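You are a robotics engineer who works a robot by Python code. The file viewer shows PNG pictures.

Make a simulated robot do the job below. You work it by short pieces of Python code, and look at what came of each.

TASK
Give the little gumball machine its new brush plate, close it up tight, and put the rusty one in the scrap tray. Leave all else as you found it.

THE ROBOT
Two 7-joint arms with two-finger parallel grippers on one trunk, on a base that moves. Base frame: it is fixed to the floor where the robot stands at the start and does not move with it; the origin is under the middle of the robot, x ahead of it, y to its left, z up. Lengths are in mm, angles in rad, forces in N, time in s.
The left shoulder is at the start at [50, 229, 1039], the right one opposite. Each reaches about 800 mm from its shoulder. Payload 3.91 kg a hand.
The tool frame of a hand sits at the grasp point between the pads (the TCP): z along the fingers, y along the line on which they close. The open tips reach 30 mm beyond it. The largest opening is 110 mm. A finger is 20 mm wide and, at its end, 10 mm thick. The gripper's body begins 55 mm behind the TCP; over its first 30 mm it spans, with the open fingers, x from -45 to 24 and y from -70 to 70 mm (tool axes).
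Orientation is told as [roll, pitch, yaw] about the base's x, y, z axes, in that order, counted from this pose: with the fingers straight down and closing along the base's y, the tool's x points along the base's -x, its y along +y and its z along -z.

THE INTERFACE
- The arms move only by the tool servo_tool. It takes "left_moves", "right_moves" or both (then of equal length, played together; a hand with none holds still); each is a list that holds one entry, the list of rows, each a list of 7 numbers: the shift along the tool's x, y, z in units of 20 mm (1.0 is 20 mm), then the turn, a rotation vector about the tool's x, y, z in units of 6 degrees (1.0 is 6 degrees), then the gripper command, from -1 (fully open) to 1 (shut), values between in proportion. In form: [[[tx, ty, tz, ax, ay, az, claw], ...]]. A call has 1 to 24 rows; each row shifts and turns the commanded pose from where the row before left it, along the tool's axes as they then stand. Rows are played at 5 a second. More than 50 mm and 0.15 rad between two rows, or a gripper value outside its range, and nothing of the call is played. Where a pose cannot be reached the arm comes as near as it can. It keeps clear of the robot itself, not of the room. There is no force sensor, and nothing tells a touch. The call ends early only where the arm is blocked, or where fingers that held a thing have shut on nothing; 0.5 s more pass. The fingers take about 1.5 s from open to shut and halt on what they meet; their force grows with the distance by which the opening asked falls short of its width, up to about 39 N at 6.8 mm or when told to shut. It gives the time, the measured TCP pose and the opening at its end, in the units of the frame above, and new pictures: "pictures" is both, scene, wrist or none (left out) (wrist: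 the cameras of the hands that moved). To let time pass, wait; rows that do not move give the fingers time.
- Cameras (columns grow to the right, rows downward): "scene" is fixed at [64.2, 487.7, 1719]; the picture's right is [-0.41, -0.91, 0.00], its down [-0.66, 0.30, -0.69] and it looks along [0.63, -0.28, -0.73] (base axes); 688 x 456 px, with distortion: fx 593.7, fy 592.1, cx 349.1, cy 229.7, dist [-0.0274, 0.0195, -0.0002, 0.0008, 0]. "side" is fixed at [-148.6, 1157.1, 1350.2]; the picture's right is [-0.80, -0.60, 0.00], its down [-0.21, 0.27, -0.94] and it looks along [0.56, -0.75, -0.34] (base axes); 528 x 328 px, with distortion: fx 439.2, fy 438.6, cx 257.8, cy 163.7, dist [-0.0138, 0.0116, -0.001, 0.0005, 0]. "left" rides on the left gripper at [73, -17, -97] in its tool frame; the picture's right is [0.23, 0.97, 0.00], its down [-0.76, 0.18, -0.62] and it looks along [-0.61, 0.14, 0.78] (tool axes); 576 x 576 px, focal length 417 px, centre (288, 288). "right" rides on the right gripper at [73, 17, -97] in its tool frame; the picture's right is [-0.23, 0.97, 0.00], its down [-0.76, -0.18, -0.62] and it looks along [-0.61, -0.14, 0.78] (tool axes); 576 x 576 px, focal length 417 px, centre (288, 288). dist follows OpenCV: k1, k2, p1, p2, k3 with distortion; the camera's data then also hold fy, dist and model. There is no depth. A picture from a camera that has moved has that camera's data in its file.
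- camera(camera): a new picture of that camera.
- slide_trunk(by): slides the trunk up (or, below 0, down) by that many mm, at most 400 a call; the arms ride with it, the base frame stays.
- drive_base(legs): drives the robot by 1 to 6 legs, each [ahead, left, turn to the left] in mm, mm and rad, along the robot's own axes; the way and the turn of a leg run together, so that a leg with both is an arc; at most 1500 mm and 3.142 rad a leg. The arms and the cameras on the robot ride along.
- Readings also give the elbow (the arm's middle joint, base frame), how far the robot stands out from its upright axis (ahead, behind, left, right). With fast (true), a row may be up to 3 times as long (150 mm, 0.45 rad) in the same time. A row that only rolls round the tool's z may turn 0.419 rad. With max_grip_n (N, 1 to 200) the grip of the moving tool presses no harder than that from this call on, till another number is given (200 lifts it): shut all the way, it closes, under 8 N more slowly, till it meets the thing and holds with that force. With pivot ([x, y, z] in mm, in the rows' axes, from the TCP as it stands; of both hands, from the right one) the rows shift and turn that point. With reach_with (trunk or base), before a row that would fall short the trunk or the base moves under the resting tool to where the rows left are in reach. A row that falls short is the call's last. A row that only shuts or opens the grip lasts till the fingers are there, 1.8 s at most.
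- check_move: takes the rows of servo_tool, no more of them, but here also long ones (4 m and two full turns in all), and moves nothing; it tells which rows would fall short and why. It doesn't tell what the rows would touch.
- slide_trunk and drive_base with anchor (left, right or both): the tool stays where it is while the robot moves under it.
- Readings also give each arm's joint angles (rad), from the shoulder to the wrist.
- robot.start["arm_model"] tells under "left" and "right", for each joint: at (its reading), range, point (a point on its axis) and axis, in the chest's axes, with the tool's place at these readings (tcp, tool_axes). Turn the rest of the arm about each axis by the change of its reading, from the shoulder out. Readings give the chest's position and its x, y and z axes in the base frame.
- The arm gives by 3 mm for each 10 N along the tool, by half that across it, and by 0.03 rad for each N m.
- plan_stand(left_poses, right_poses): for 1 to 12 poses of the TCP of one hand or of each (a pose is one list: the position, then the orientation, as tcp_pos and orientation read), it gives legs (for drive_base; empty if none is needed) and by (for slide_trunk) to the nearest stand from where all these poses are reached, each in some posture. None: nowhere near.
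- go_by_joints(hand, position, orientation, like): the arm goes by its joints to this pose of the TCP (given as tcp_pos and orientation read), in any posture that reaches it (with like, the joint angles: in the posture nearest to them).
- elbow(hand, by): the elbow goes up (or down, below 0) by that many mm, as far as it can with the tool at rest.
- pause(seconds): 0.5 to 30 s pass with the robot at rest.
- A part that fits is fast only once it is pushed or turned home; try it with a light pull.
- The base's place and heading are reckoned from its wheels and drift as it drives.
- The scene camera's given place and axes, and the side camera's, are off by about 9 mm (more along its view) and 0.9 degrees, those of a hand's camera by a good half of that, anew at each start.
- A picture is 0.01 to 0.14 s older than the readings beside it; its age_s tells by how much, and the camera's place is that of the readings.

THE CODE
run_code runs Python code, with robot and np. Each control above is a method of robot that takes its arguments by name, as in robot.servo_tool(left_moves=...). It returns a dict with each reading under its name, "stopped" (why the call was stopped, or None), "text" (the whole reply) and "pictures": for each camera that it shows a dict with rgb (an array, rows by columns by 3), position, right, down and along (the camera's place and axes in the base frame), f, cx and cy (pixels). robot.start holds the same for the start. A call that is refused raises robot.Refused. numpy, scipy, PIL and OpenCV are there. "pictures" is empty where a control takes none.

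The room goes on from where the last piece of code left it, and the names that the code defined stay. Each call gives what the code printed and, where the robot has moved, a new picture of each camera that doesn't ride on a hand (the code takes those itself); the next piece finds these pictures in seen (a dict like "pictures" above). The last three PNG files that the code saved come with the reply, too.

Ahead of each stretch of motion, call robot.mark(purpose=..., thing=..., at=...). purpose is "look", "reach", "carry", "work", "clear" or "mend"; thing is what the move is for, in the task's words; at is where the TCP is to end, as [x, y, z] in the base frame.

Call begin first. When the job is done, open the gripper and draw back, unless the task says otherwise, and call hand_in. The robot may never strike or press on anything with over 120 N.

Request:
begin()

```text
The code runs in /workdir/runs/start0.
clock: 0.0
left_tcp_pos: [469.8, 21.2, 1025.1]
left_orientation: [0.0, 0.0, -0.001]
left_width: 109.9
left_joint angles: [1.752, 0.204, -1.248, 1.356, -1.464, 1.957, -1.939]
left_elbow: [349.2, 272.0, 1099.6]
right_tcp_pos: [309.5, -277.0, 956.4]
right_orientation: [0.0, 0.001, 0.0]
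right_width: 109.9
right_joint angles: [1.279, 1.189, -0.803, 2.297, -1.311, 2.011, -2.018]
right_elbow: [180.9, -510.2, 1014.2]
trunk travel left (down, up): [-259.0, 244.0]
robot x, y, heading: [1.7, 3.4, 0.0]
stands out: [515.0, 295.0, 342.0, 581.0]
chest position: [0.6, 0.5, 1038.3]
chest axes: [[1.0, 0.0, 0.0], [0.0, 1.0, 0.0], [0.0, 0.0, 1.0]]
at 0 s; pictures: scene, side
```

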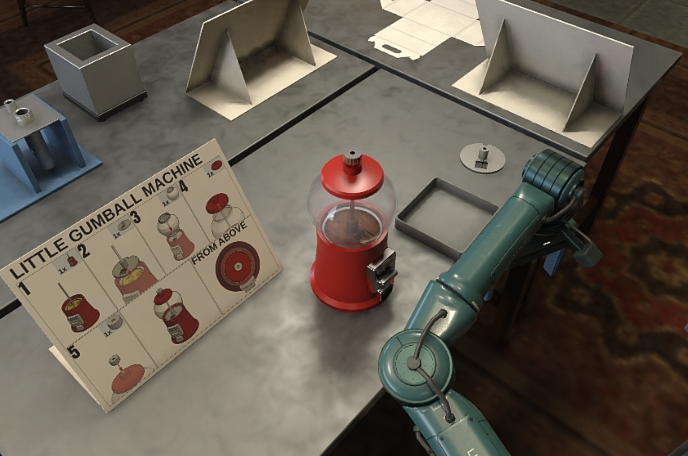

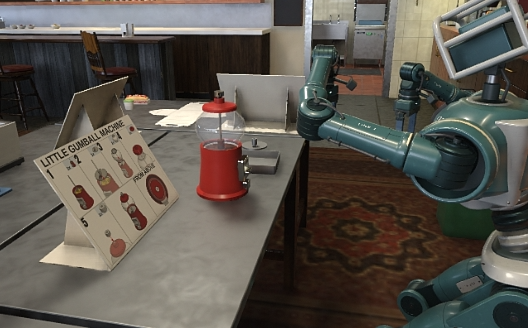

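```python
from PIL import Image
import cv2, json
print(robot.start.keys())
print(robot.start['text'])
print(robot.start['arm_model'])
def save(img,name,box=None,s=1):
    im=Image.fromarray(np.asarray(img,dtype=np.uint8))
    if box: im=im.crop(box)
    if s!=1: im=im.resize((int(im.width*s),int(im.height*s)),Image.LANCZOS)
    im.save(name)
P0=robot.start['pictures']
print({k:(v if k!='rgb' else v.shape) for k,v in P0['scene'].items()})
save(P0['scene']['rgb'],'a.png',(0,130,300,420),4)
save(P0['scene']['rgb'],'b.png',(280,120,540,330),4)
save(P0['side']['rgb'],'c.png',(20,70,300,280),4)
```

```text
dict_keys(['stopped', 'text', 'clock', 'left_tcp_pos', 'left_orientation', 'left_width', 'left_joint angles', 'left_elbow', 'right_tcp_pos', 'right_orientation', 'right_width', 'right_joint angles', 'right_elbow', 'trunk travel left (down, up)', 'robot x, y, heading', 'stands out', 'chest position', 'chest axes', 'pictures', 'arm_model'])
clock: 0.0
left_tcp_pos: [469.8, 21.2, 1025.1]
left_orientation: [0.0, 0.0, -0.001]
left_width: 109.9
left_joint angles: [1.752, 0.204, -1.248, 1.356, -1.464, 1.957, -1.939]
left_elbow: [349.2, 272.0, 1099.6]
right_tcp_pos: [309.5, -277.0, 956.4]
right_orientation: [0.0, 0.001, 0.0]
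right_width: 109.9
right_joint angles: [1.279, 1.189, -0.803, 2.297, -1.311, 2.011, -2.018]
right_elbow: [180.9, -510.2, 1014.2]
trunk travel left (down, up): [-259.0, 244.0]
robot x, y, heading: [1.7, 3.4, 0.0]
stands out: [515.0, 295.0, 342.0, 581.0]
chest position: [0.6, 0.5, 1038.3]
chest axes: [[1.0, 0.0, 0.0], [0.0, 1.0, 0.0], [0.0, 0.0, 1.0]]
{'left': {'at': [1.75161, 0.2042, -1.24739, 1.3563, -1.46468, 1.95721, -1.93958], 'range': [[-1.15192, 2.96706], [-0.40143, 2.56563], [-2.56563, 2.56563], [0.03491, 2.51327], [-2.86234, 2.86234], [-2.00713, 2.00713], [-3.00197, 3.00197]], 'point': [[50.0, 164.6, 0.0], [50.0, 229.0, 0.0], [139.6, 247.9, 16.4], [351.3, 273.3, 61.5], [401.6, 198.3, 99.7], [469.7, 22.0, 176.5], [469.7, 22.0, 121.5]], 'axis': [[0.0, -1.0, 0.0], [-0.1798, 0.0, 0.9837], [-0.9633, -0.2028, -0.1761], [0.2339, -0.3113, -0.9211], [-0.3341, 0.864, -0.3768], [0.9327, 0.3606, -0.0001], [0.0001, 0.0, 1.0]], 'slides': [False, False, False, False, False, False, False], 'tcp': [469.7, 22.0, -13.5], 'tool_axes': [[-1.0, -0.0001, 0.0001], [-0.0001, 1.0, 0.0], [-0.0001, 0.0, -1.0]]}, 'right': {'at': [1.27863, 1.18787, -0.8032, 2.29598, -1.31057, 2.00992, -2.01743], 'range': [[-1.15192, 2.96706], [-0.40143, 2.56563], [-2.56563, 2.56563], [0.03491, 2.51327], [-2.86234, 2.86234], [-2.00713, 2.00713], [-3.00197, 3.00197]], 'point': [[50.0, -164.6, 0.0], [50.0, -229.0, 0.0], [83.3, -315.3, -10.0], [177.7, -511.2, -23.9], [231.7, -443.1, 21.6], [311.4, -276.6, 108.3], [311.4, -276.6, 53.3]], 'axis': [[0.0, -1.0, 0.0], [-0.2881, 0.0, -0.9576], [0.3577, -0.9276, -0.1076], [-0.4095, -0.2594, 0.8746], [0.3908, 0.8164, 0.4251], [-0.902, 0.4318, 0.0], [0.0, -0.0001, -1.0]], 'slides': [False, False, False, False, False, False, False], 'tcp': [311.4, -276.6, -81.7], 'tool_axes':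 [[-1.0, -0.0001, 0.0], [-0.0001, 1.0, -0.0001], [0.0, -0.0001, -1.0]]}}
{'position': array([  64.2,  487.7, 1719. ]), 'right': array([-0.4074, -0.9132,  0.    ]), 'down': array([-0.6638,  0.2962, -0.6868]), 'along': array([ 0.6272, -0.2798, -0.7269]), 'f': 593.7, 'cx': 349.1, 'cy': 229.7, 'fy': 592.1, 'dist': array([-0.0274,  0.0195, -0.0002,  0.0008,  0.    ]), 'model': 'radial', 'age_s': 0.088, 'rgb': (456, 688, 3)}
at 0 s; pictures: a.png, b.png, c.png
```

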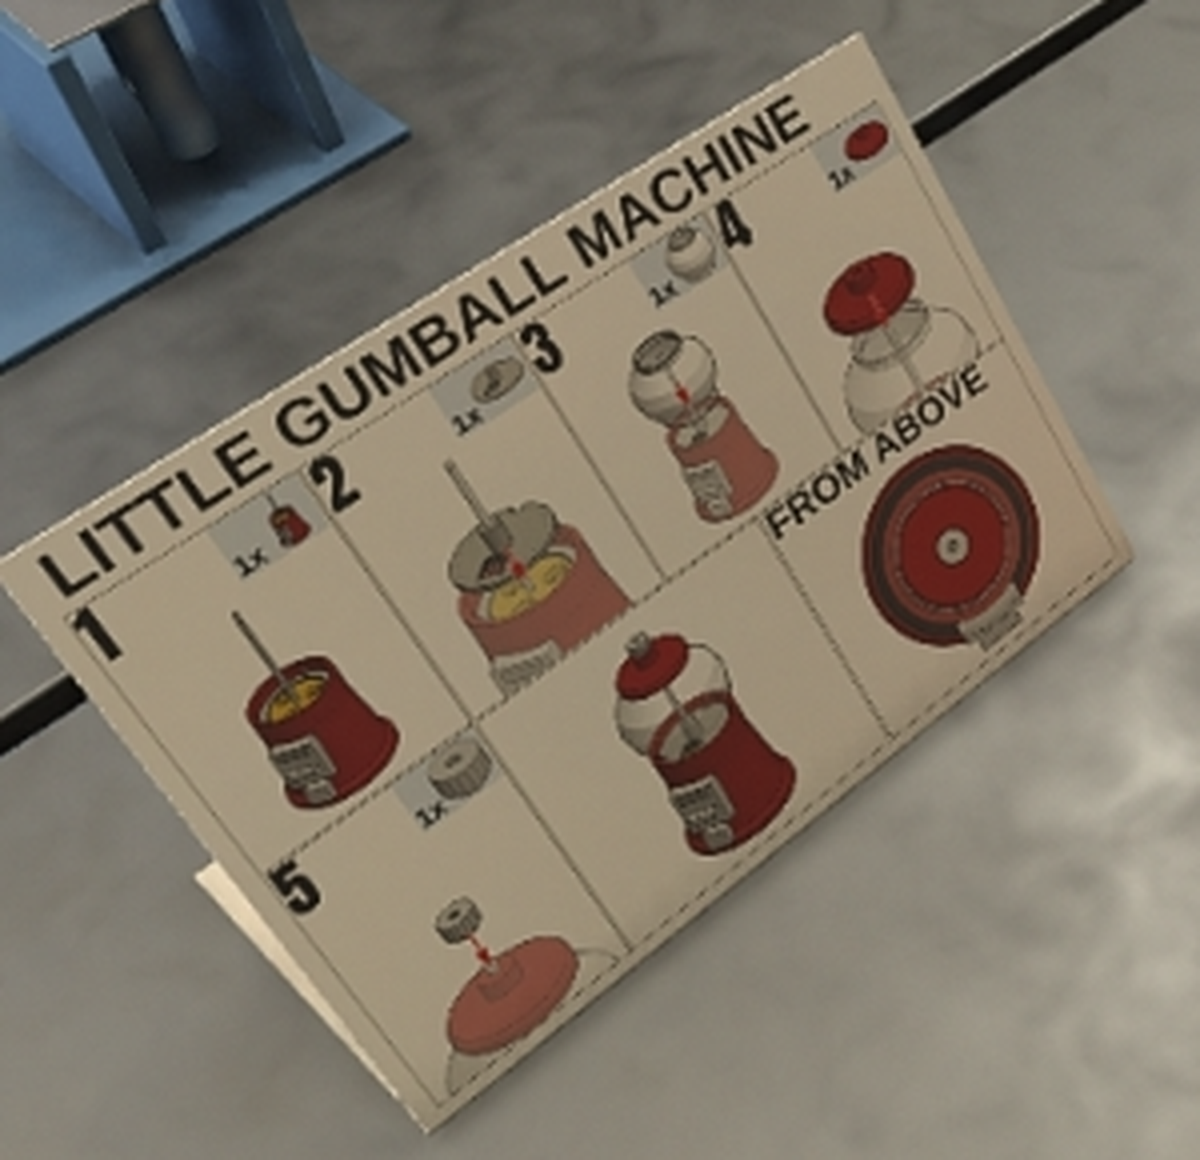

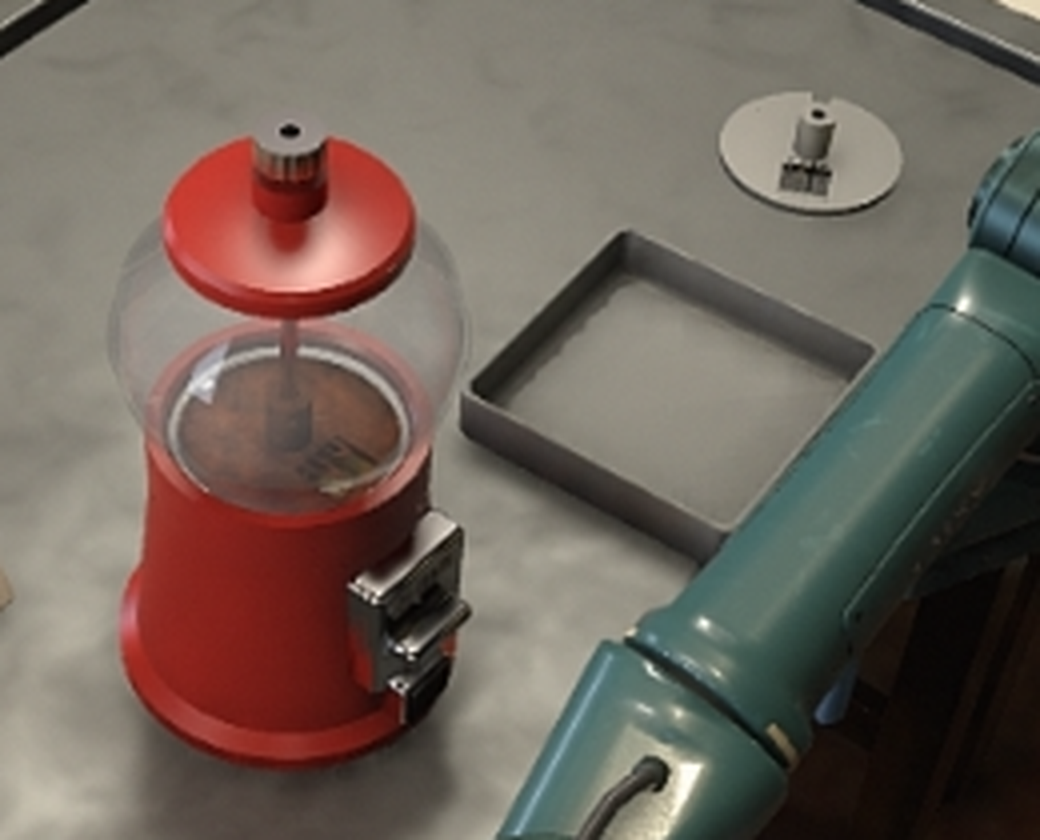

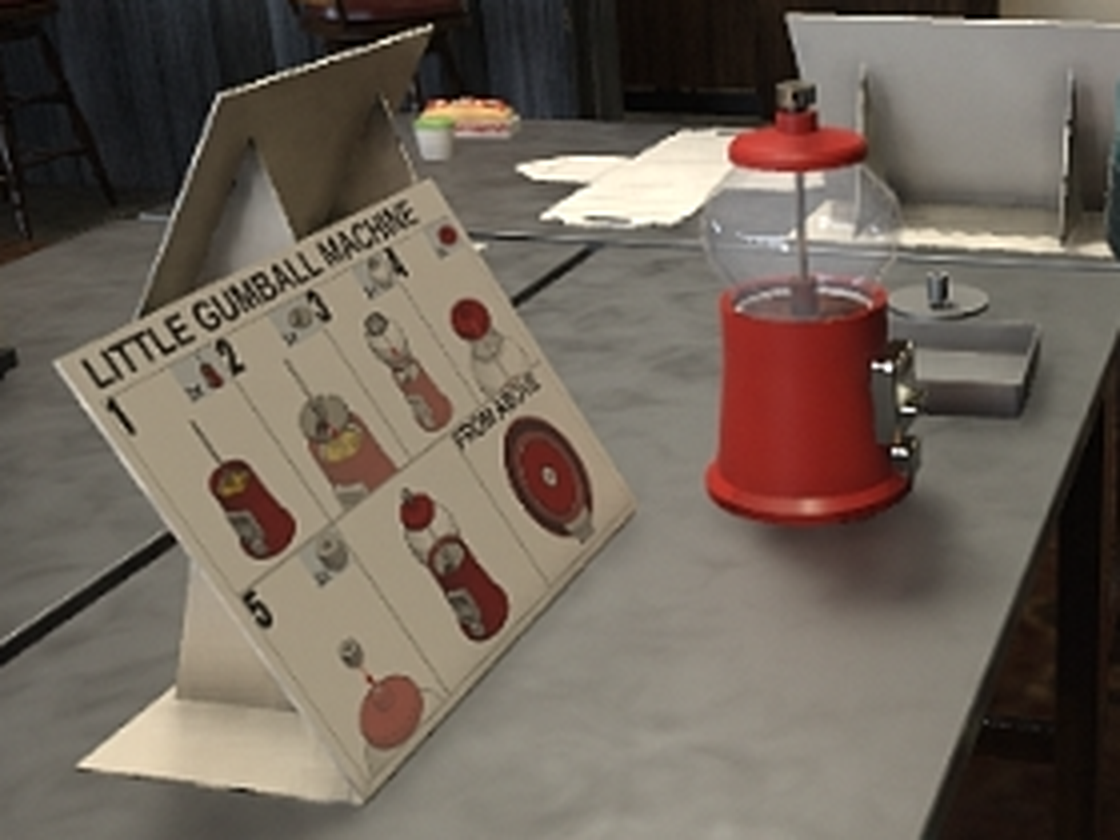

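```python
from scipy.spatial.transform import Rotation as Rot
from scipy.optimize import least_squares
np.set_printoptions(precision=2,suppress=True,linewidth=150)
def K(c): return np.array([[c['f'],0,c['cx']],[0,c.get('fy',c['f']),c['cy']],[0,0,1.]])
def CR(c): return np.array([c['right'],c['down'],c['along']],float)
def ray(c,uv):
    d=c.get('dist',None)
    p=cv2.undistortPoints(np.array([[uv]],float),K(c),None if d is None else np.array(d,float))[0,0]
    v=CR(c).T@np.array([p[0],p[1],1]);return np.array(c['position'],float),v/np.linalg.norm(v)
def proj(c,X):
    X=np.atleast_2d(np.array(X,float));Y=(X-np.array(c['position']))@CR(c).T
    d=c.get('dist',None)
    return cv2.projectPoints(Y,np.zeros(3),np.zeros(3),K(c),None if d is None else np.array(d,float))[0][:,0]
def onz(c,uv,z):
    o,v=ray(c,uv);return o+v*(z-o[2])/v[2]
def tri(*obs):
    A=np.zeros((3,3));b=np.zeros(3);rs=[ray(c,uv) for c,uv in obs]
    for o,v in rs:
        M=np.eye(3)-np.outer(v,v);A+=M;b+=M@o
    X=np.linalg.solve(A,b)
    return X,[round(np.linalg.norm(np.cross(X-o,v)),1) for o,v in rs]
S=P0['scene'];D=P0['side']
print('nut top',tri((S,(280+290/4,120+131/4)),(D,(20+796/4,70+84/4))))
print('plate hub top',tri((S,(280+818/4,120+113/4)),(D,(20+938/4,70+274/4))))
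print('tray corner',tri((S,(280+725/4,120+537/4)),(D,(20+1024/4,70+386/4))))
print('tray corner',tri((S,(280+876/4,120+346/4)),(D,(20+1040/4,70+323/4))))
print('card corner',tri((S,(862/4,130+33/4)),(D,(20+428/4,70+178/4))))
print('card corner',tri((S,(1133/4,130+562/4)),(D,(20+636/4,70+513/4))))
print('card corner',tri((S,(428/4,130+1133/4)),(D,(20+362/4,70+802/4))))
L0=robot.camera(camera='left')['pictures']['left'];R0=robot.camera(camera='right')['pictures']['right']
save(L0['rgb'],'a.png',None,1.6);save(R0['rgb'],'b.png',None,1.6)
print({k:v for k,v in L0.items() if k!='rgb'})
```

```text
nut top (array([ 741.65,  174.87, 1105.04]), [np.float64(5.7), np.float64(5.7)])
plate hub top (array([ 953.83, -274.31,  809.51]), [np.float64(8.6), np.float64(8.6)])
tray corner (array([683.29, -43.91, 810.13]), [np.float64(9.1), np.float64(9.1)])
tray corner (array([ 765.02, -188.86,  814.35]), [np.float64(9.4), np.float64(9.4)])
card corner (array([ 959.78,  353.69, 1036.2 ]), [np.float64(6.1), np.float64(6.1)])
card corner (array([823.62, 291.37, 770.54]), [np.float64(7.3), np.float64(7.3)])
card corner (array([647.47, 672.49, 774.25]), [np.float64(6.1), np.float64(6.1)])
{'position': array([ 396.6,    4.5, 1122.7]), 'right': array([-0.23,  0.97, -0.  ]), 'down': array([0.76, 0.18, 0.62]), 'along': array([ 0.61,  0.14, -0.78]), 'f': 416.7, 'cx': 288.0, 'cy': 288.0, 'age_s': 0.095}
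at 0 s; pictures: a.png, b.png
```

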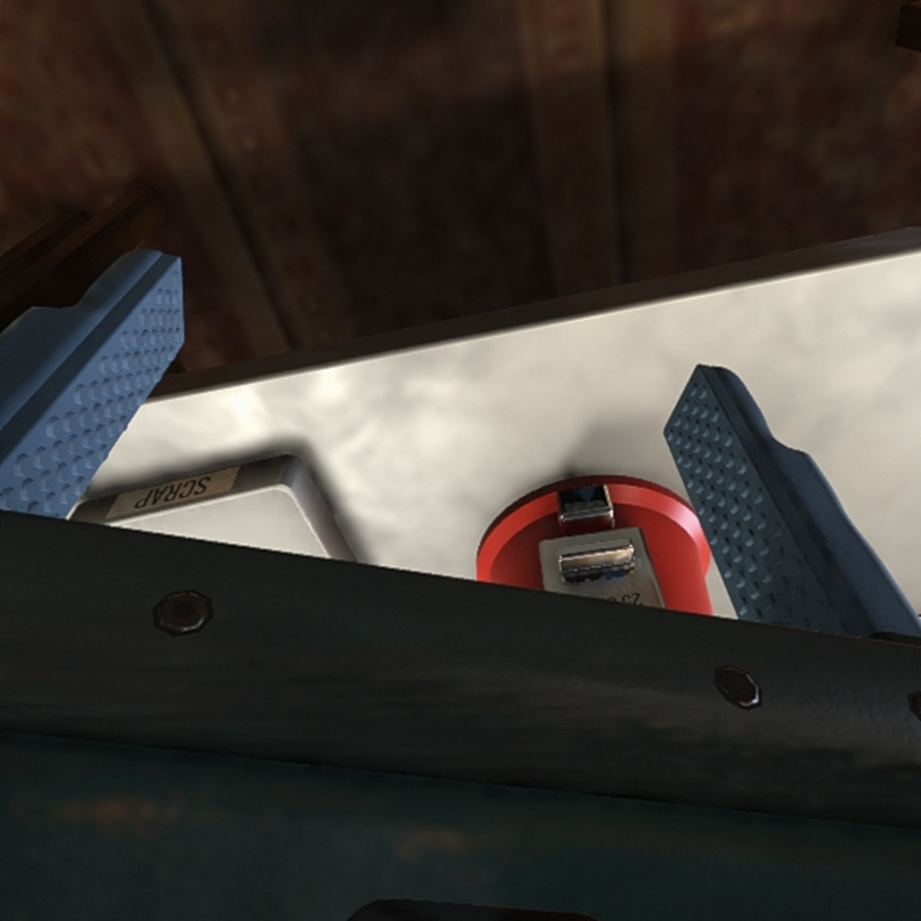

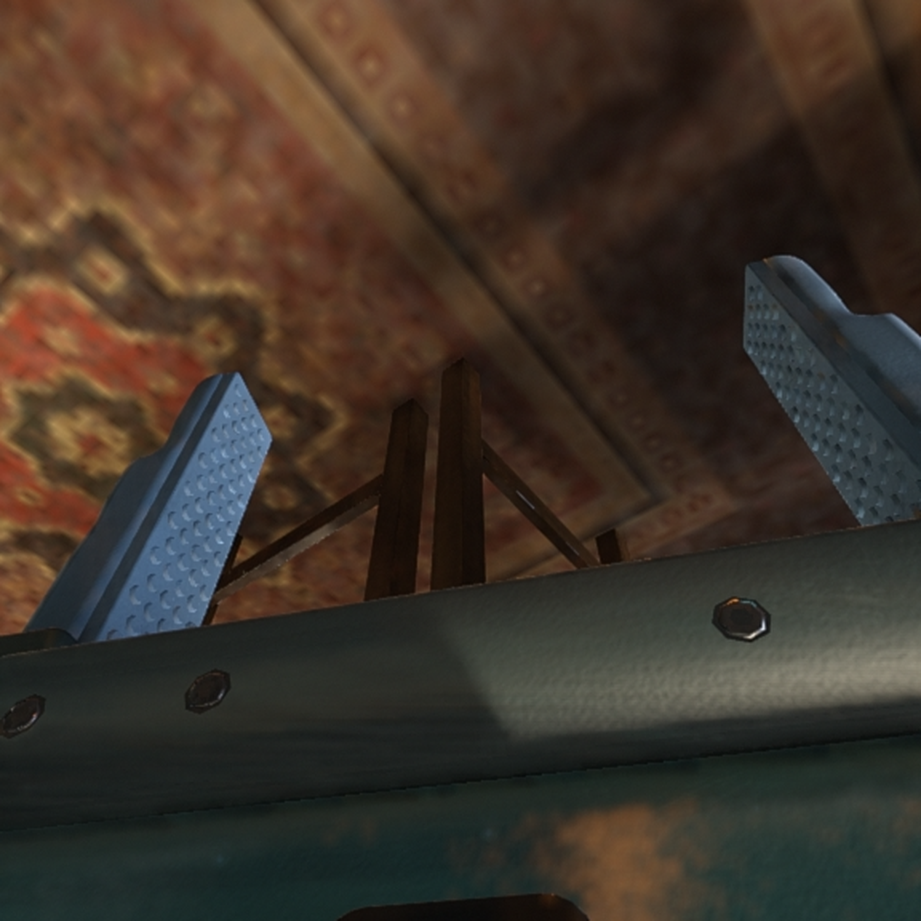

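```python
def topview(c,z,x0,x1,y0,y1,s=1.0):
    xs=np.arange(x1,x0,-1/s);ys=np.arange(y1,y0,-1/s)
    X,Y=np.meshgrid(xs,ys,indexing='ij')
    P=np.stack([X,Y,np.full_like(X,z)],-1).reshape(-1,3)
    uv=proj(c,P).reshape(len(xs),len(ys),2).astype(np.float32)
    return cv2.remap(c['rgb'],uv[...,0],uv[...,1],cv2.INTER_CUBIC)
def grid(im,x0,x1,y0,y1,s,step=100):
    im=im.copy()
    for x in np.arange(np.ceil(x0/step)*step,x1,step):
        r=int((x1-x)*s);cv2.line(im,(0,r),(im.shape[1],r),(0,255,0),1);cv2.putText(im,str(int(x)),(2,r-2),0,0.4,(255,255,0))
    for y in np.arange(np.ceil(y0/step)*step,y1,step):
        q=int((y1-y)*s);cv2.line(im,(q,0),(q,im.shape[0]),(0,255,0),1);cv2.putText(im,str(int(y)),(q+2,12),0,0.4,(255,255,0))
    return im
B=(300,1250,-550,800)
save(grid(topview(S,772,*B,0.8),*B,0.8),'a.png')
save(grid(topview(D,772,*B,0.8),*B,0.8),'b.png')
save(D['rgb'],'c.png',(220,0,528,328),3)
for uv in [(150/1.6,400/1.6),(920/1.6,253/1.6)]: print(onz(L0,uv,772))
print(L0['right'].tolist())
```

```text
[ 665.29 -133.75  772.  ]
[473.1  275.37 772.  ]
[-0.2262, 0.9741, -0.0015]
at 0 s; pictures: a.png, b.png, c.png
```

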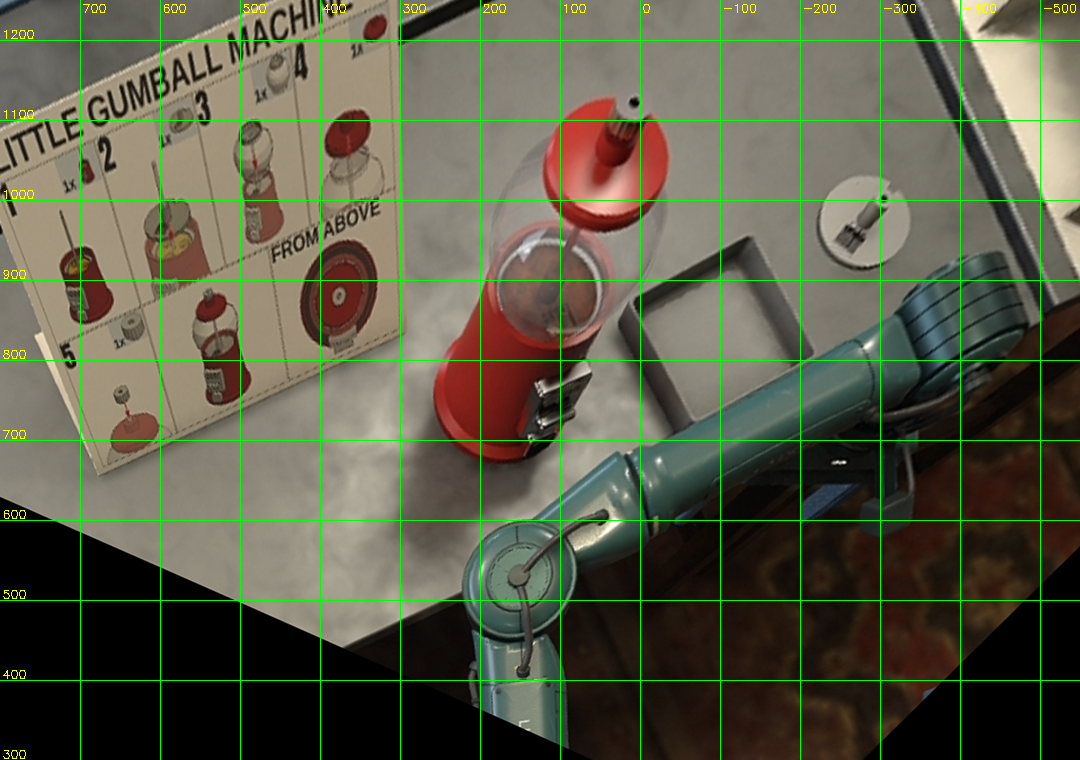

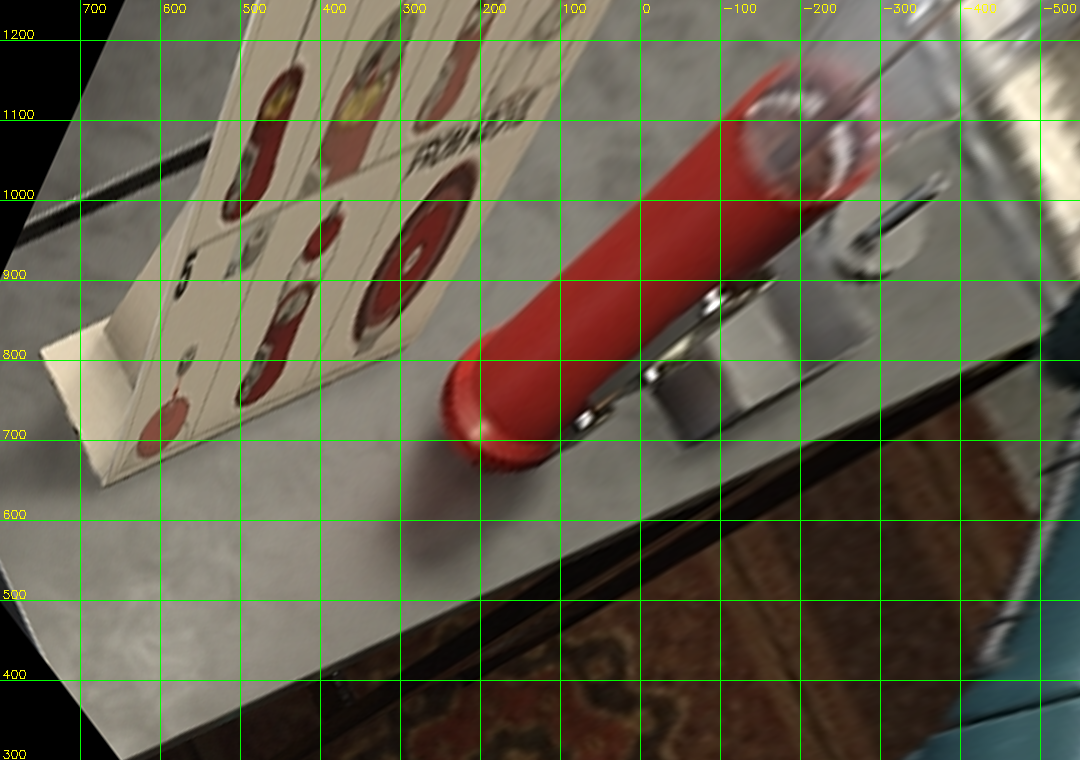

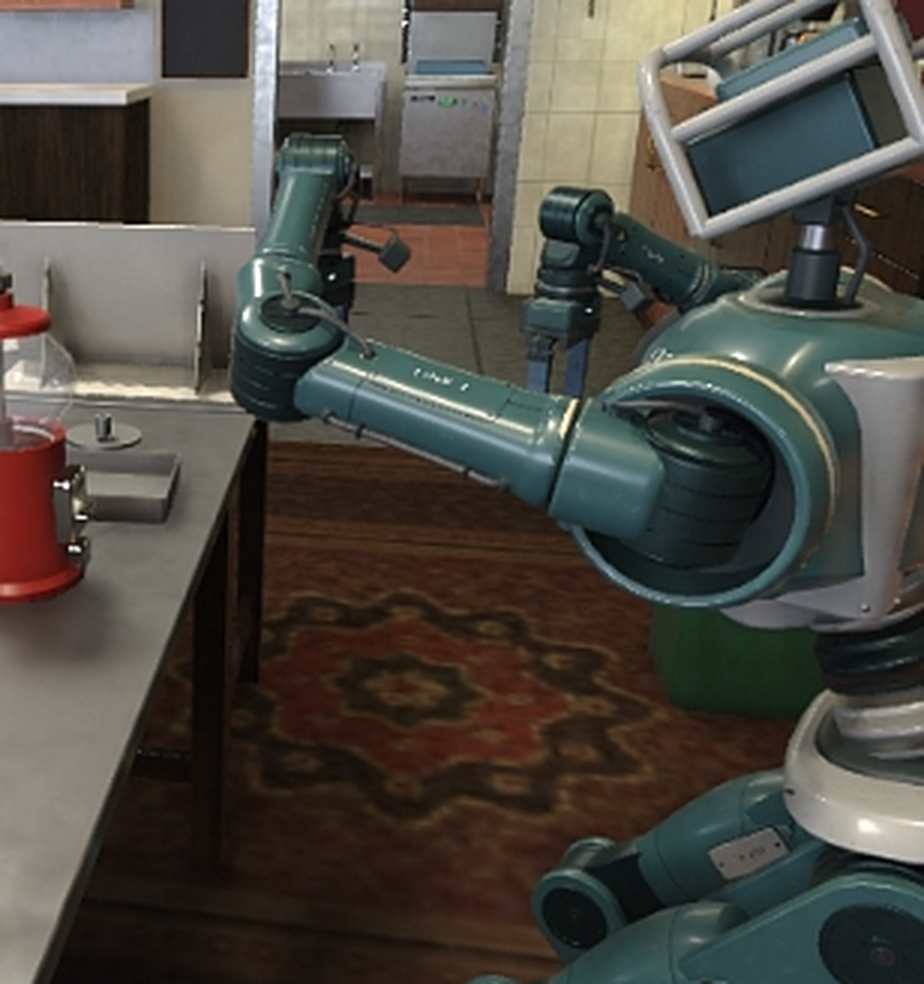

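```python
AM=robot.start['arm_model']
R_DOWN=np.diag([-1.,1,-1])
def Rz(a): return Rot.from_euler('z',a).as_matrix()
def Ry(a): return Rot.from_euler('y',a).as_matrix()
def o2R(o): return Rot.from_euler('xyz',o).as_matrix()@R_DOWN
def R2o(R): return Rot.from_matrix(R@R_DOWN).as_euler('xyz')
rad=np.radians;deg=np.degrees
def ori(yaw,tilt=0): return Rz(rad(yaw))@Ry(-rad(tilt))@R_DOWN   # tilt>0: fingers lean toward heading, camera underneath
def fk(h,q,full=False):
    m=AM[h];R=np.eye(3);t=np.zeros(3);pts=[]
    for i in range(7):
        a=np.array(m['axis'][i]);a=a/np.linalg.norm(a);p=np.array(m['point'][i])
        pts.append(R@p+t)
        Ri=Rot.from_rotvec(a*(q[i]-m['at'][i])).as_matrix()
        t=R@(p-Ri@p)+t;R=R@Ri
    P=R@np.array(m['tcp'])+t;RR=R@np.array(m['tool_axes']).T
    return (P,RR,pts) if full else (P,RR)
def ik(h,P,R,q0,w=0.3):
    rg=np.array(AM[h]['range']);q0=np.clip(q0,rg[:,0]+1e-3,rg[:,1]-1e-3)
    def f(q):
        p,r=fk(h,q)
        return np.r_[p-P,300*Rot.from_matrix(r@R.T).as_rotvec(),w*(q-q0),3*np.maximum(0,0.3-np.minimum(q-rg[:,0],rg[:,1]-q))]
    s=least_squares(f,q0,bounds=(rg[:,0],rg[:,1]))
    return s.x,np.linalg.norm(s.fun[:6])
TH=rad(25.0);U=np.array([np.cos(TH),np.sin(TH),0]);V=np.array([-np.sin(TH),np.cos(TH),0]);Z=np.array([0,0,1.])
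u0,v0,zc=275,-260,1250
def rel(u,v,z): return np.array([u-u0,v-v0,z-zc])
q=np.array(AM['left']['at'])
for n,P,R in [('nut',rel(745,-156,1120),ori(0)),('globe up',rel(745,-156,1260),ori(0)),('table',rel(660,40,805),ori(45)),('table2',rel(730,120,830),ori(45))]:
    q,e=ik('left',P,R,q);print(n,q,round(e,1),fk('left',q,True)[2][3])
for hd in (0,20,40):
  q=np.array(AM['right']['at'])
  for n,P,R in [('hub',rel(735,-156,965),ori(hd,45)),('hub up',rel(735,-156,1160),ori(hd,45)),('tray',rel(680,-412,810),ori(hd-30,45)),('new',rel(740,-645,805),ori(hd-68,45))]:
    q,e=ik('right',P,R,q);print(hd,n,q,round(e,1),fk('right',q,True)[2][3])
q=np.array(AM['right']['at'])
for t in (45,60,80):
    q,e=ik('right',rel(650,-156,880),ori(0,t),q);print('steady',t,q,round(e,1))
```

```text
nut [ 1.62  0.52 -1.45  1.66 -1.51  1.71 -2.  ] 0.0 [328.46 365.74  16.9 ]
globe up [ 2.11  0.45 -1.71  1.46 -1.1   1.72 -2.13] 0.0 [298.73 345.05 145.58]
table [ 1.31  0.95 -2.09  1.73 -1.9   0.89 -1.42] 0.0 [233.94 472.06 -60.13]
table2 [ 1.33  0.98 -1.99  1.42 -1.62  0.94 -1.87] 0.0 [231.61 475.48 -52.85]
0 hub [ 1.35 -0.08 -1.85  1.58 -2.57  1.5  -1.29] 0.0 [ 349.07 -185.19  -71.76]
0 hub up [ 1.68 -0.05 -1.53  1.69 -2.24  1.71 -1.47] 0.0 [ 356.84 -194.89   34.68]
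0 tray [ 1.27  0.28 -2.34  1.79 -2.69  1.5  -0.56] 0.0 [ 334.26 -301.5  -102.25]
0 new [ 1.3   0.66 -2.27  1.47 -2.43  1.28 -0.6 ] 0.0 [ 291.02 -408.06  -79.76]
20 hub [ 1.44  0.04 -1.93  1.71 -2.6   1.19 -1.46] 0.0 [ 357.08 -223.11  -46.7 ]
20 hub up [ 1.76  0.1  -1.6   1.82 -2.17  1.38 -1.68] 0.0 [ 355.06 -241.58   57.41]
20 tray [ 1.4   0.25 -2.57  1.88 -2.86  1.31 -0.57] 6.1 [ 346.06 -295.23  -66.89]
20 new [ 1.32  0.77 -2.32  1.6  -2.73  1.15 -0.7 ] 0.0 [ 271.29 -434.98  -71.54]
40 hub [ 1.27  0.22 -1.74  1.75 -2.63  0.98 -1.97] 0.0 [ 342.21 -277.23  -93.83]
40 hub up [ 1.6   0.23 -1.46  1.86 -2.16  1.22 -2.12] 0.0 [ 356.03 -281.22   11.48]
40 tray [ 1.5   0.28 -2.57  1.91 -2.86  1.09 -0.85] 56.1 [ 349.04 -303.72  -38.77]
40 new [ 1.47  0.75 -2.57  1.65 -2.86  0.92 -0.74] 22.3 [ 280.45 -433.48  -39.9 ]
steady 45 [ 1.26 -0.2  -2.11  1.62 -2.64  1.53 -0.98] 0.0
steady 60 [ 1.27 -0.34 -2.31  1.57 -2.75  1.65 -0.78] 0.0
steady 80 [ 1.24 -0.4  -2.47  1.52 -2.86  1.84 -0.66] 31.3
at 0 s; pictures: none, as the robot has not moved
```

```python
robot.mark(purpose='reach',thing='top nut of the gumball machine',at=[741,175,1120])
r=robot.slide_trunk(by=215);print(r['text'])
d=robot.camera(camera='side')['pictures']['side']
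save(d['rgb'],'c.png',(150,0,528,328),3)
```

```text
clock: 3.5
left_tcp_pos: [469.9, 22.9, 1240.0]
left_orientation: [0.0, 0.0, -0.001]
left_width: 109.9
left_joint angles: [1.756, 0.206, -1.251, 1.356, -1.461, 1.955, -1.941]
left_elbow: [347.4, 274.1, 1315.8]
right_tcp_pos: [311.1, -276.4, 1170.7]
right_orientation: [0.0, 0.001, 0.0]
right_width: 109.9
right_joint angles: [1.283, 1.189, -0.806, 2.295, -1.309, 2.009, -2.018]
right_elbow: [179.4, -510.3, 1228.2]
trunk travel left (down, up): [-474.0, 29.0]
robot x, y, heading: [1.7, 3.4, 0.0]
stands out: [515.0, 295.0, 342.0, 581.0]
chest position: [0.8, -0.4, 1252.6]
chest axes: [[1.0, 0.0, -0.0002], [0.0, 1.0, 0.0001], [0.0002, -0.0001, 1.0]]
at 4 s; pictures: scene, side, c.png
```

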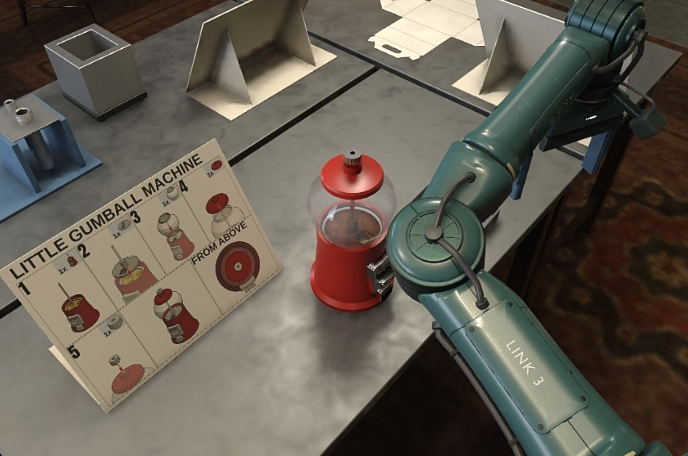

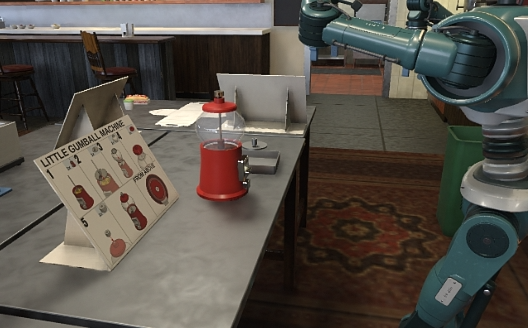

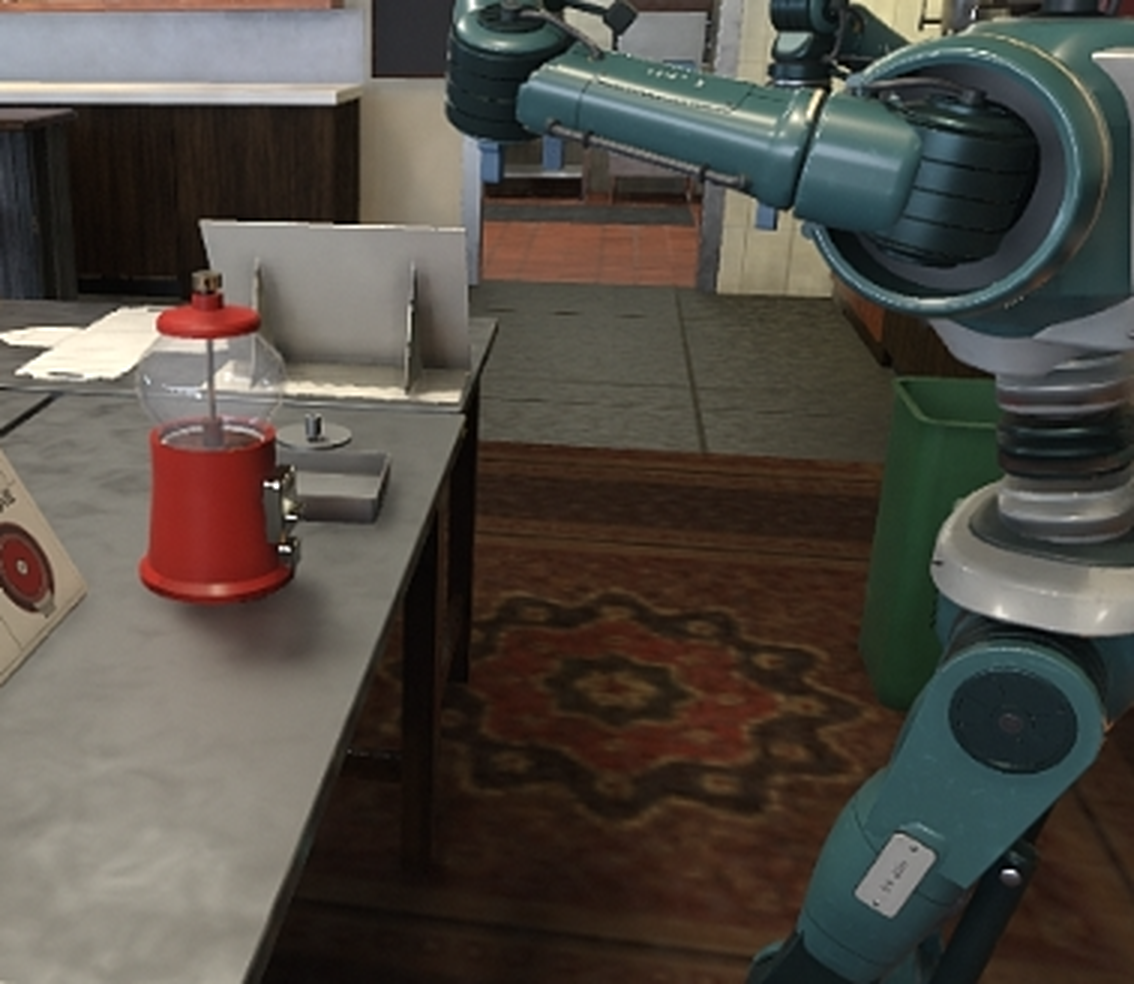

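```python
def uvz(P): P=np.array(P);return np.array([P@U,P@V,P[2]])
def W(u,v,z): return u*U+v*V+z*Z
print(uvz(onz(D,(290,290),0)),uvz(onz(D,(303,227),0)))
print(uvz(onz(R0,(460/1.6,360/1.6),0)),uvz(onz(R0,(412/1.6,400/1.6),0)))
for uv in [(402,325),(424,275),(460,215)]:
    o,v=ray(D,uv);print(o+v*(100-o[1])/v[1])
L1=robot.camera(camera='left')['pictures']['left'];R1=robot.camera(camera='right')['pictures']['right']
save(L1['rgb'],'a.png',None,1.6);save(R1['rgb'],'b.png',None,1.6)
```

```text
[ 577.69 -730.07    0.  ] [  588.01 -1404.32     0.  ]
[ 584.19 -709.24    0.  ] [ 595.83 -833.27    0.  ]
[131.78 100.   489.99]
[ 93.73 100.   673.25]
[ 32.92 100.   869.04]
at 4 s; pictures: a.png, b.png
```

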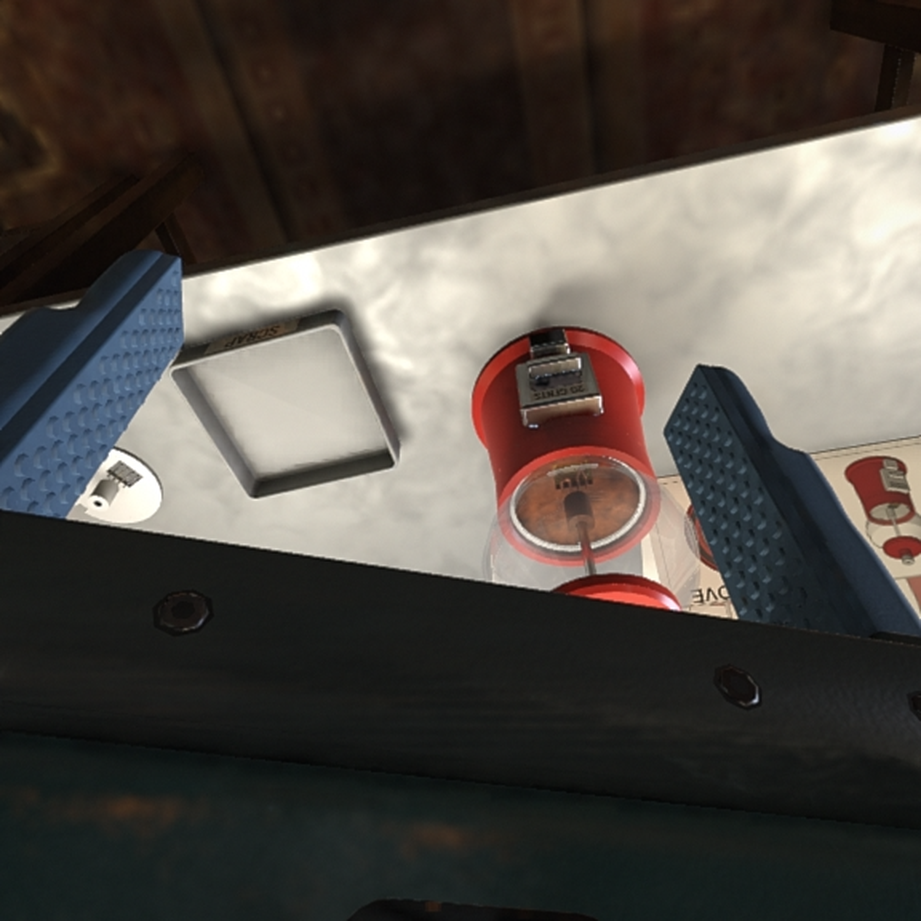

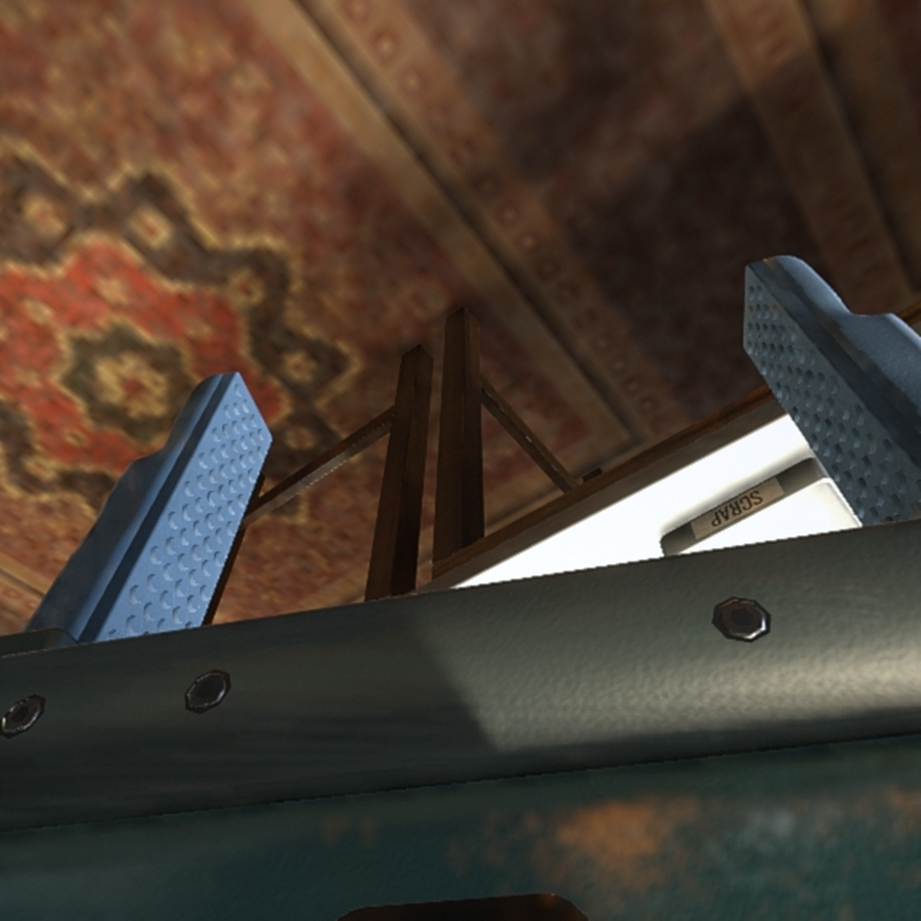

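```python
tgt=W(280,-260,0)[:2]-np.array([1.7,3.4]);th=TH
M=np.array([[np.sin(th)/th,-(1-np.cos(th))/th],[(1-np.cos(th))/th,np.sin(th)/th]])
al=np.linalg.solve(M,tgt);print(tgt,al)
r=robot.drive_base(legs=[[float(al[0]),float(al[1]),float(th)]]);print(r['text'])
LOG=[]
def snap(h,tag=''):
    rr=robot.camera(camera=h);c=dict(rr['pictures'][h]);c['tag']=tag;c['h']=h
    if h in('left','right'):
        src=rr if h+'_tcp_pos' in rr else last
        c['P']=np.array(src[h+'_tcp_pos'],float);c['R']=o2R(src[h+'_orientation']);c['w']=src[h+'_width']
    LOG.append(c);return c
last=r
L2=snap('left','after drive');R2=snap('right','after drive')
save(L2['rgb'],'a.png',None,1.6);save(R2['rgb'],'b.png',None,1.6)
```

```text
[ 361.95 -120.71] [ 329.85 -197.75]
clock: 6.1
left_tcp_pos: [779.8, 101.0, 1240.9]
left_orientation: [0.001, -0.002, 0.443]
left_width: 109.9
left_joint angles: [1.756, 0.204, -1.251, 1.354, -1.459, 1.957, -1.941]
left_elbow: [566.9, 278.5, 1316.9]
right_tcp_pos: [763.3, -236.0, 1172.1]
right_orientation: [-0.001, -0.002, 0.441]
right_width: 109.9
right_joint angles: [1.285, 1.187, -0.806, 2.295, -1.307, 2.011, -2.018]
right_elbow: [743.5, -507.8, 1229.6]
trunk travel left (down, up): [-473.0, 30.0]
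robot x, y, heading: [368.2, -123.4, 0.442]
stands out: [514.0, 295.0, 342.0, 580.0]
chest position: [363.7, -120.4, 1252.2]
chest axes: [[0.9041, 0.4273, 0.0011], [-0.4273, 0.9041, -0.0006], [-0.0012, 0.0001, 1.0]]
at 6 s; pictures: scene, side, a.png, b.png
```

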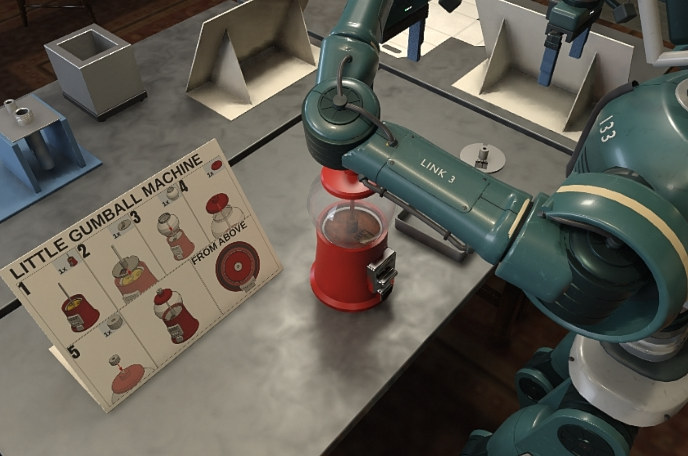

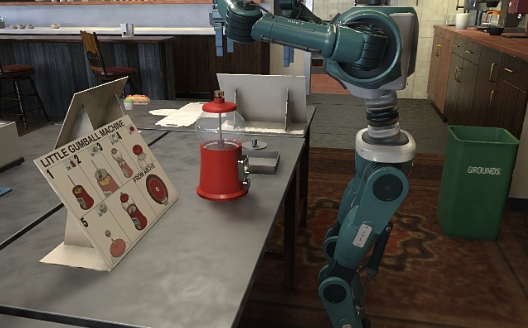

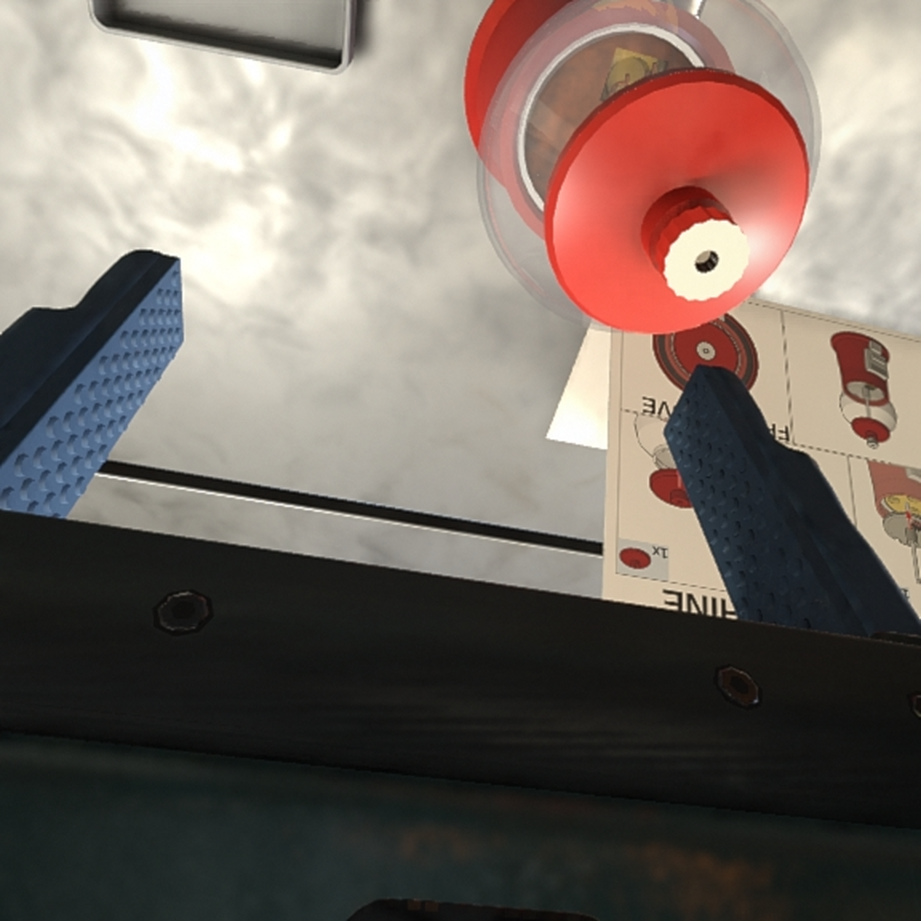

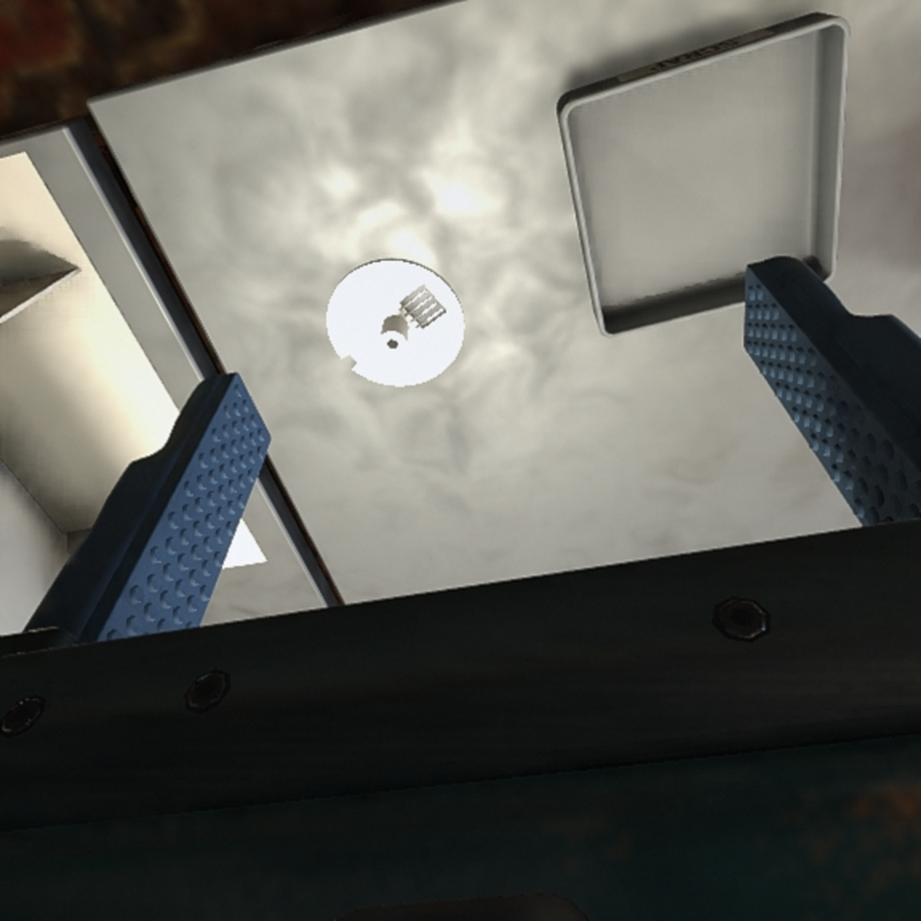

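```python
from scipy.spatial.transform import Slerp
print(robot.camera(camera='left').keys())
print('nut',onz(L2,(706.5/1.6,261/1.6),1105), tri((L2,(706.5/1.6,261/1.6)),(S,(280+290/4,120+131/4)),(D,(20+796/4,70+84/4))))
print('hub',tri((R2,(392.5/1.6,343.5/1.6)),(L1,(96/1.6,503/1.6))))
CMD={h:[np.array(last[h+'_tcp_pos'],float),o2R(last[h+'_orientation']),110.] for h in('left','right')}
def claw(w): return float(np.clip(1-2*w/110.,-1,1))
def meas(h): return np.array(last[h+'_tcp_pos'],float),o2R(last[h+'_orientation'])
def rows_of(h,poses,start=None):
    P,R=(start or CMD[h])[:2];out=[]
    for p,r_,w in poses:
        out.append([*(R.T@(p-P)/20).tolist(),*(deg(Rot.from_matrix(R.T@r_).as_rotvec())/6).tolist(),claw(w)]);P,R=p,r_
    return out
def path(h,wps,v=35,a=0.13,n=None,blend=0,start=None):
    """wps: list of (P,R,w); eased, evenly timed samples with rounded corners"""
    pts=[tuple(start or CMD[h])]+[(np.array(p,float),r_,w) for p,r_,w in wps]
    d=[max(np.linalg.norm(b[0]-a_[0])/v,Rot.from_matrix(a_[1].T@b[1]).magnitude()/a,1e-3) for a_,b in zip(pts,pts[1:])]
    T=np.r_[0,np.cumsum(d)]
    if n is None: n=int(np.ceil(T[-1]+1.2)) if T[-1]>0.5 else 1
    wt=np.ones(n)
    if n>=3: wt[0]=0.5;wt[-1]=0.4
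    s=np.clip(np.cumsum(wt)/wt.sum()*T[-1],0,T[-1])
    sl=Slerp(T,Rot.from_matrix([p[1] for p in pts]));PP=np.array([p[0] for p in pts])
    def pos(t): return np.array([np.interp(t,T,PP[:,k]) for k in range(3)])
    out=[]
    for t in s:
        b=min(blend,t,T[-1]-t)
        p=np.mean([pos(t+x) for x in np.linspace(-b,b,9)],0)
        out.append((p,sl(t).as_matrix(),float(np.interp(t,T,[p[2] for p in pts]))))
    return out
def show(h):
    P,R=meas(h);C=CMD[h]
    print(h,'t',last['clock'],'P',P,'o',deg(last[h+'_orientation']),'w',last[h+'_width'],'| dP',P-C[0],'dR',deg(Rot.from_matrix(R@C[1].T).as_rotvec()),'\n   q',last[h+'_joint angles'],'chest z',last['chest position'][2])
def play(left=None,right=None,**kw):
    global last
    d={h:list(p) for h,p in(('left',left),('right',right)) if p}
    n=max(len(p) for p in d.values())
    for h in d: d[h]+=[d[h][-1]]*(n-len(d[h]))
    for i in range(0,n,24):
        last=robot.servo_tool(**{h+'_moves':[rows_of(h,p[i:i+24])] for h,p in d.items()},**kw)
        for h,p in d.items(): CMD[h]=list(p[i:i+24][-1]);show(h)
        if last['stopped']: print('STOPPED',last['text']);return False
    return True
def check(h,poses,start=None): print(robot.check_move(**{h+'_moves':[rows_of(h,poses,start)]})['text'])
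robot.mark(purpose='reach',thing='top nut of the gumball machine',at=[742,175,1122])
play(left=path('left',[([745,172,1195],ori(0),80)]))
print(last['text'])
L3=snap('left');save(L3['rgb'],'a.png',None,1.6)
```

```text
dict_keys(['stopped', 'text', 'taken', 'pictures'])
nut [ 738.86  182.74 1105.  ] (array([ 738.06,  178.78, 1107.85]), [np.float64(2.2), np.float64(5.3), np.float64(6.8)])
hub (array([ 936.  , -252.94,  825.69]), [np.float64(2.7), np.float64(2.7)])
left t 7.5 P [ 745.9  171.4 1193.7] o [-0.29  0.23 -0.29] w 80.2 | dP [ 0.9 -0.6 -1.3] dR [-0.29  0.23 -0.29] 
   q [1.799, 0.49, -1.466, 1.581, -1.358, 1.778, -2.463] chest z 1251.4
clock: 7.5
left_tcp_pos: [745.9, 171.4, 1193.7]
left_orientation: [-0.005, 0.004, -0.005]
left_width: 80.2
left_joint angles: [1.799, 0.49, -1.466, 1.581, -1.358, 1.778, -2.463]
left_elbow: [506.0, 342.4, 1318.0]
right_tcp_pos: [766.3, -237.5, 1171.6]
right_orientation: [-0.001, -0.002, 0.441]
right_width: 109.9
right_joint angles: [1.286, 1.187, -0.805, 2.293, -1.306, 2.012, -2.016]
right_elbow: [744.9, -503.8, 1225.9]
left joints allow a turn about the tool's z of: [0.524, -5.934]
trunk travel left (down, up): [-473.0, 30.0]
robot x, y, heading: [365.7, -120.8, 0.441]
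stands out: [516.0, 295.0, 421.0, 581.0]
chest position: [366.3, -120.5, 1251.4]
chest axes: [[0.904, 0.4275, 0.0], [-0.4275, 0.904, 0.0001], [0.0, -0.0001, 1.0]]
at 7 s; pictures: scene, side, a.png
```

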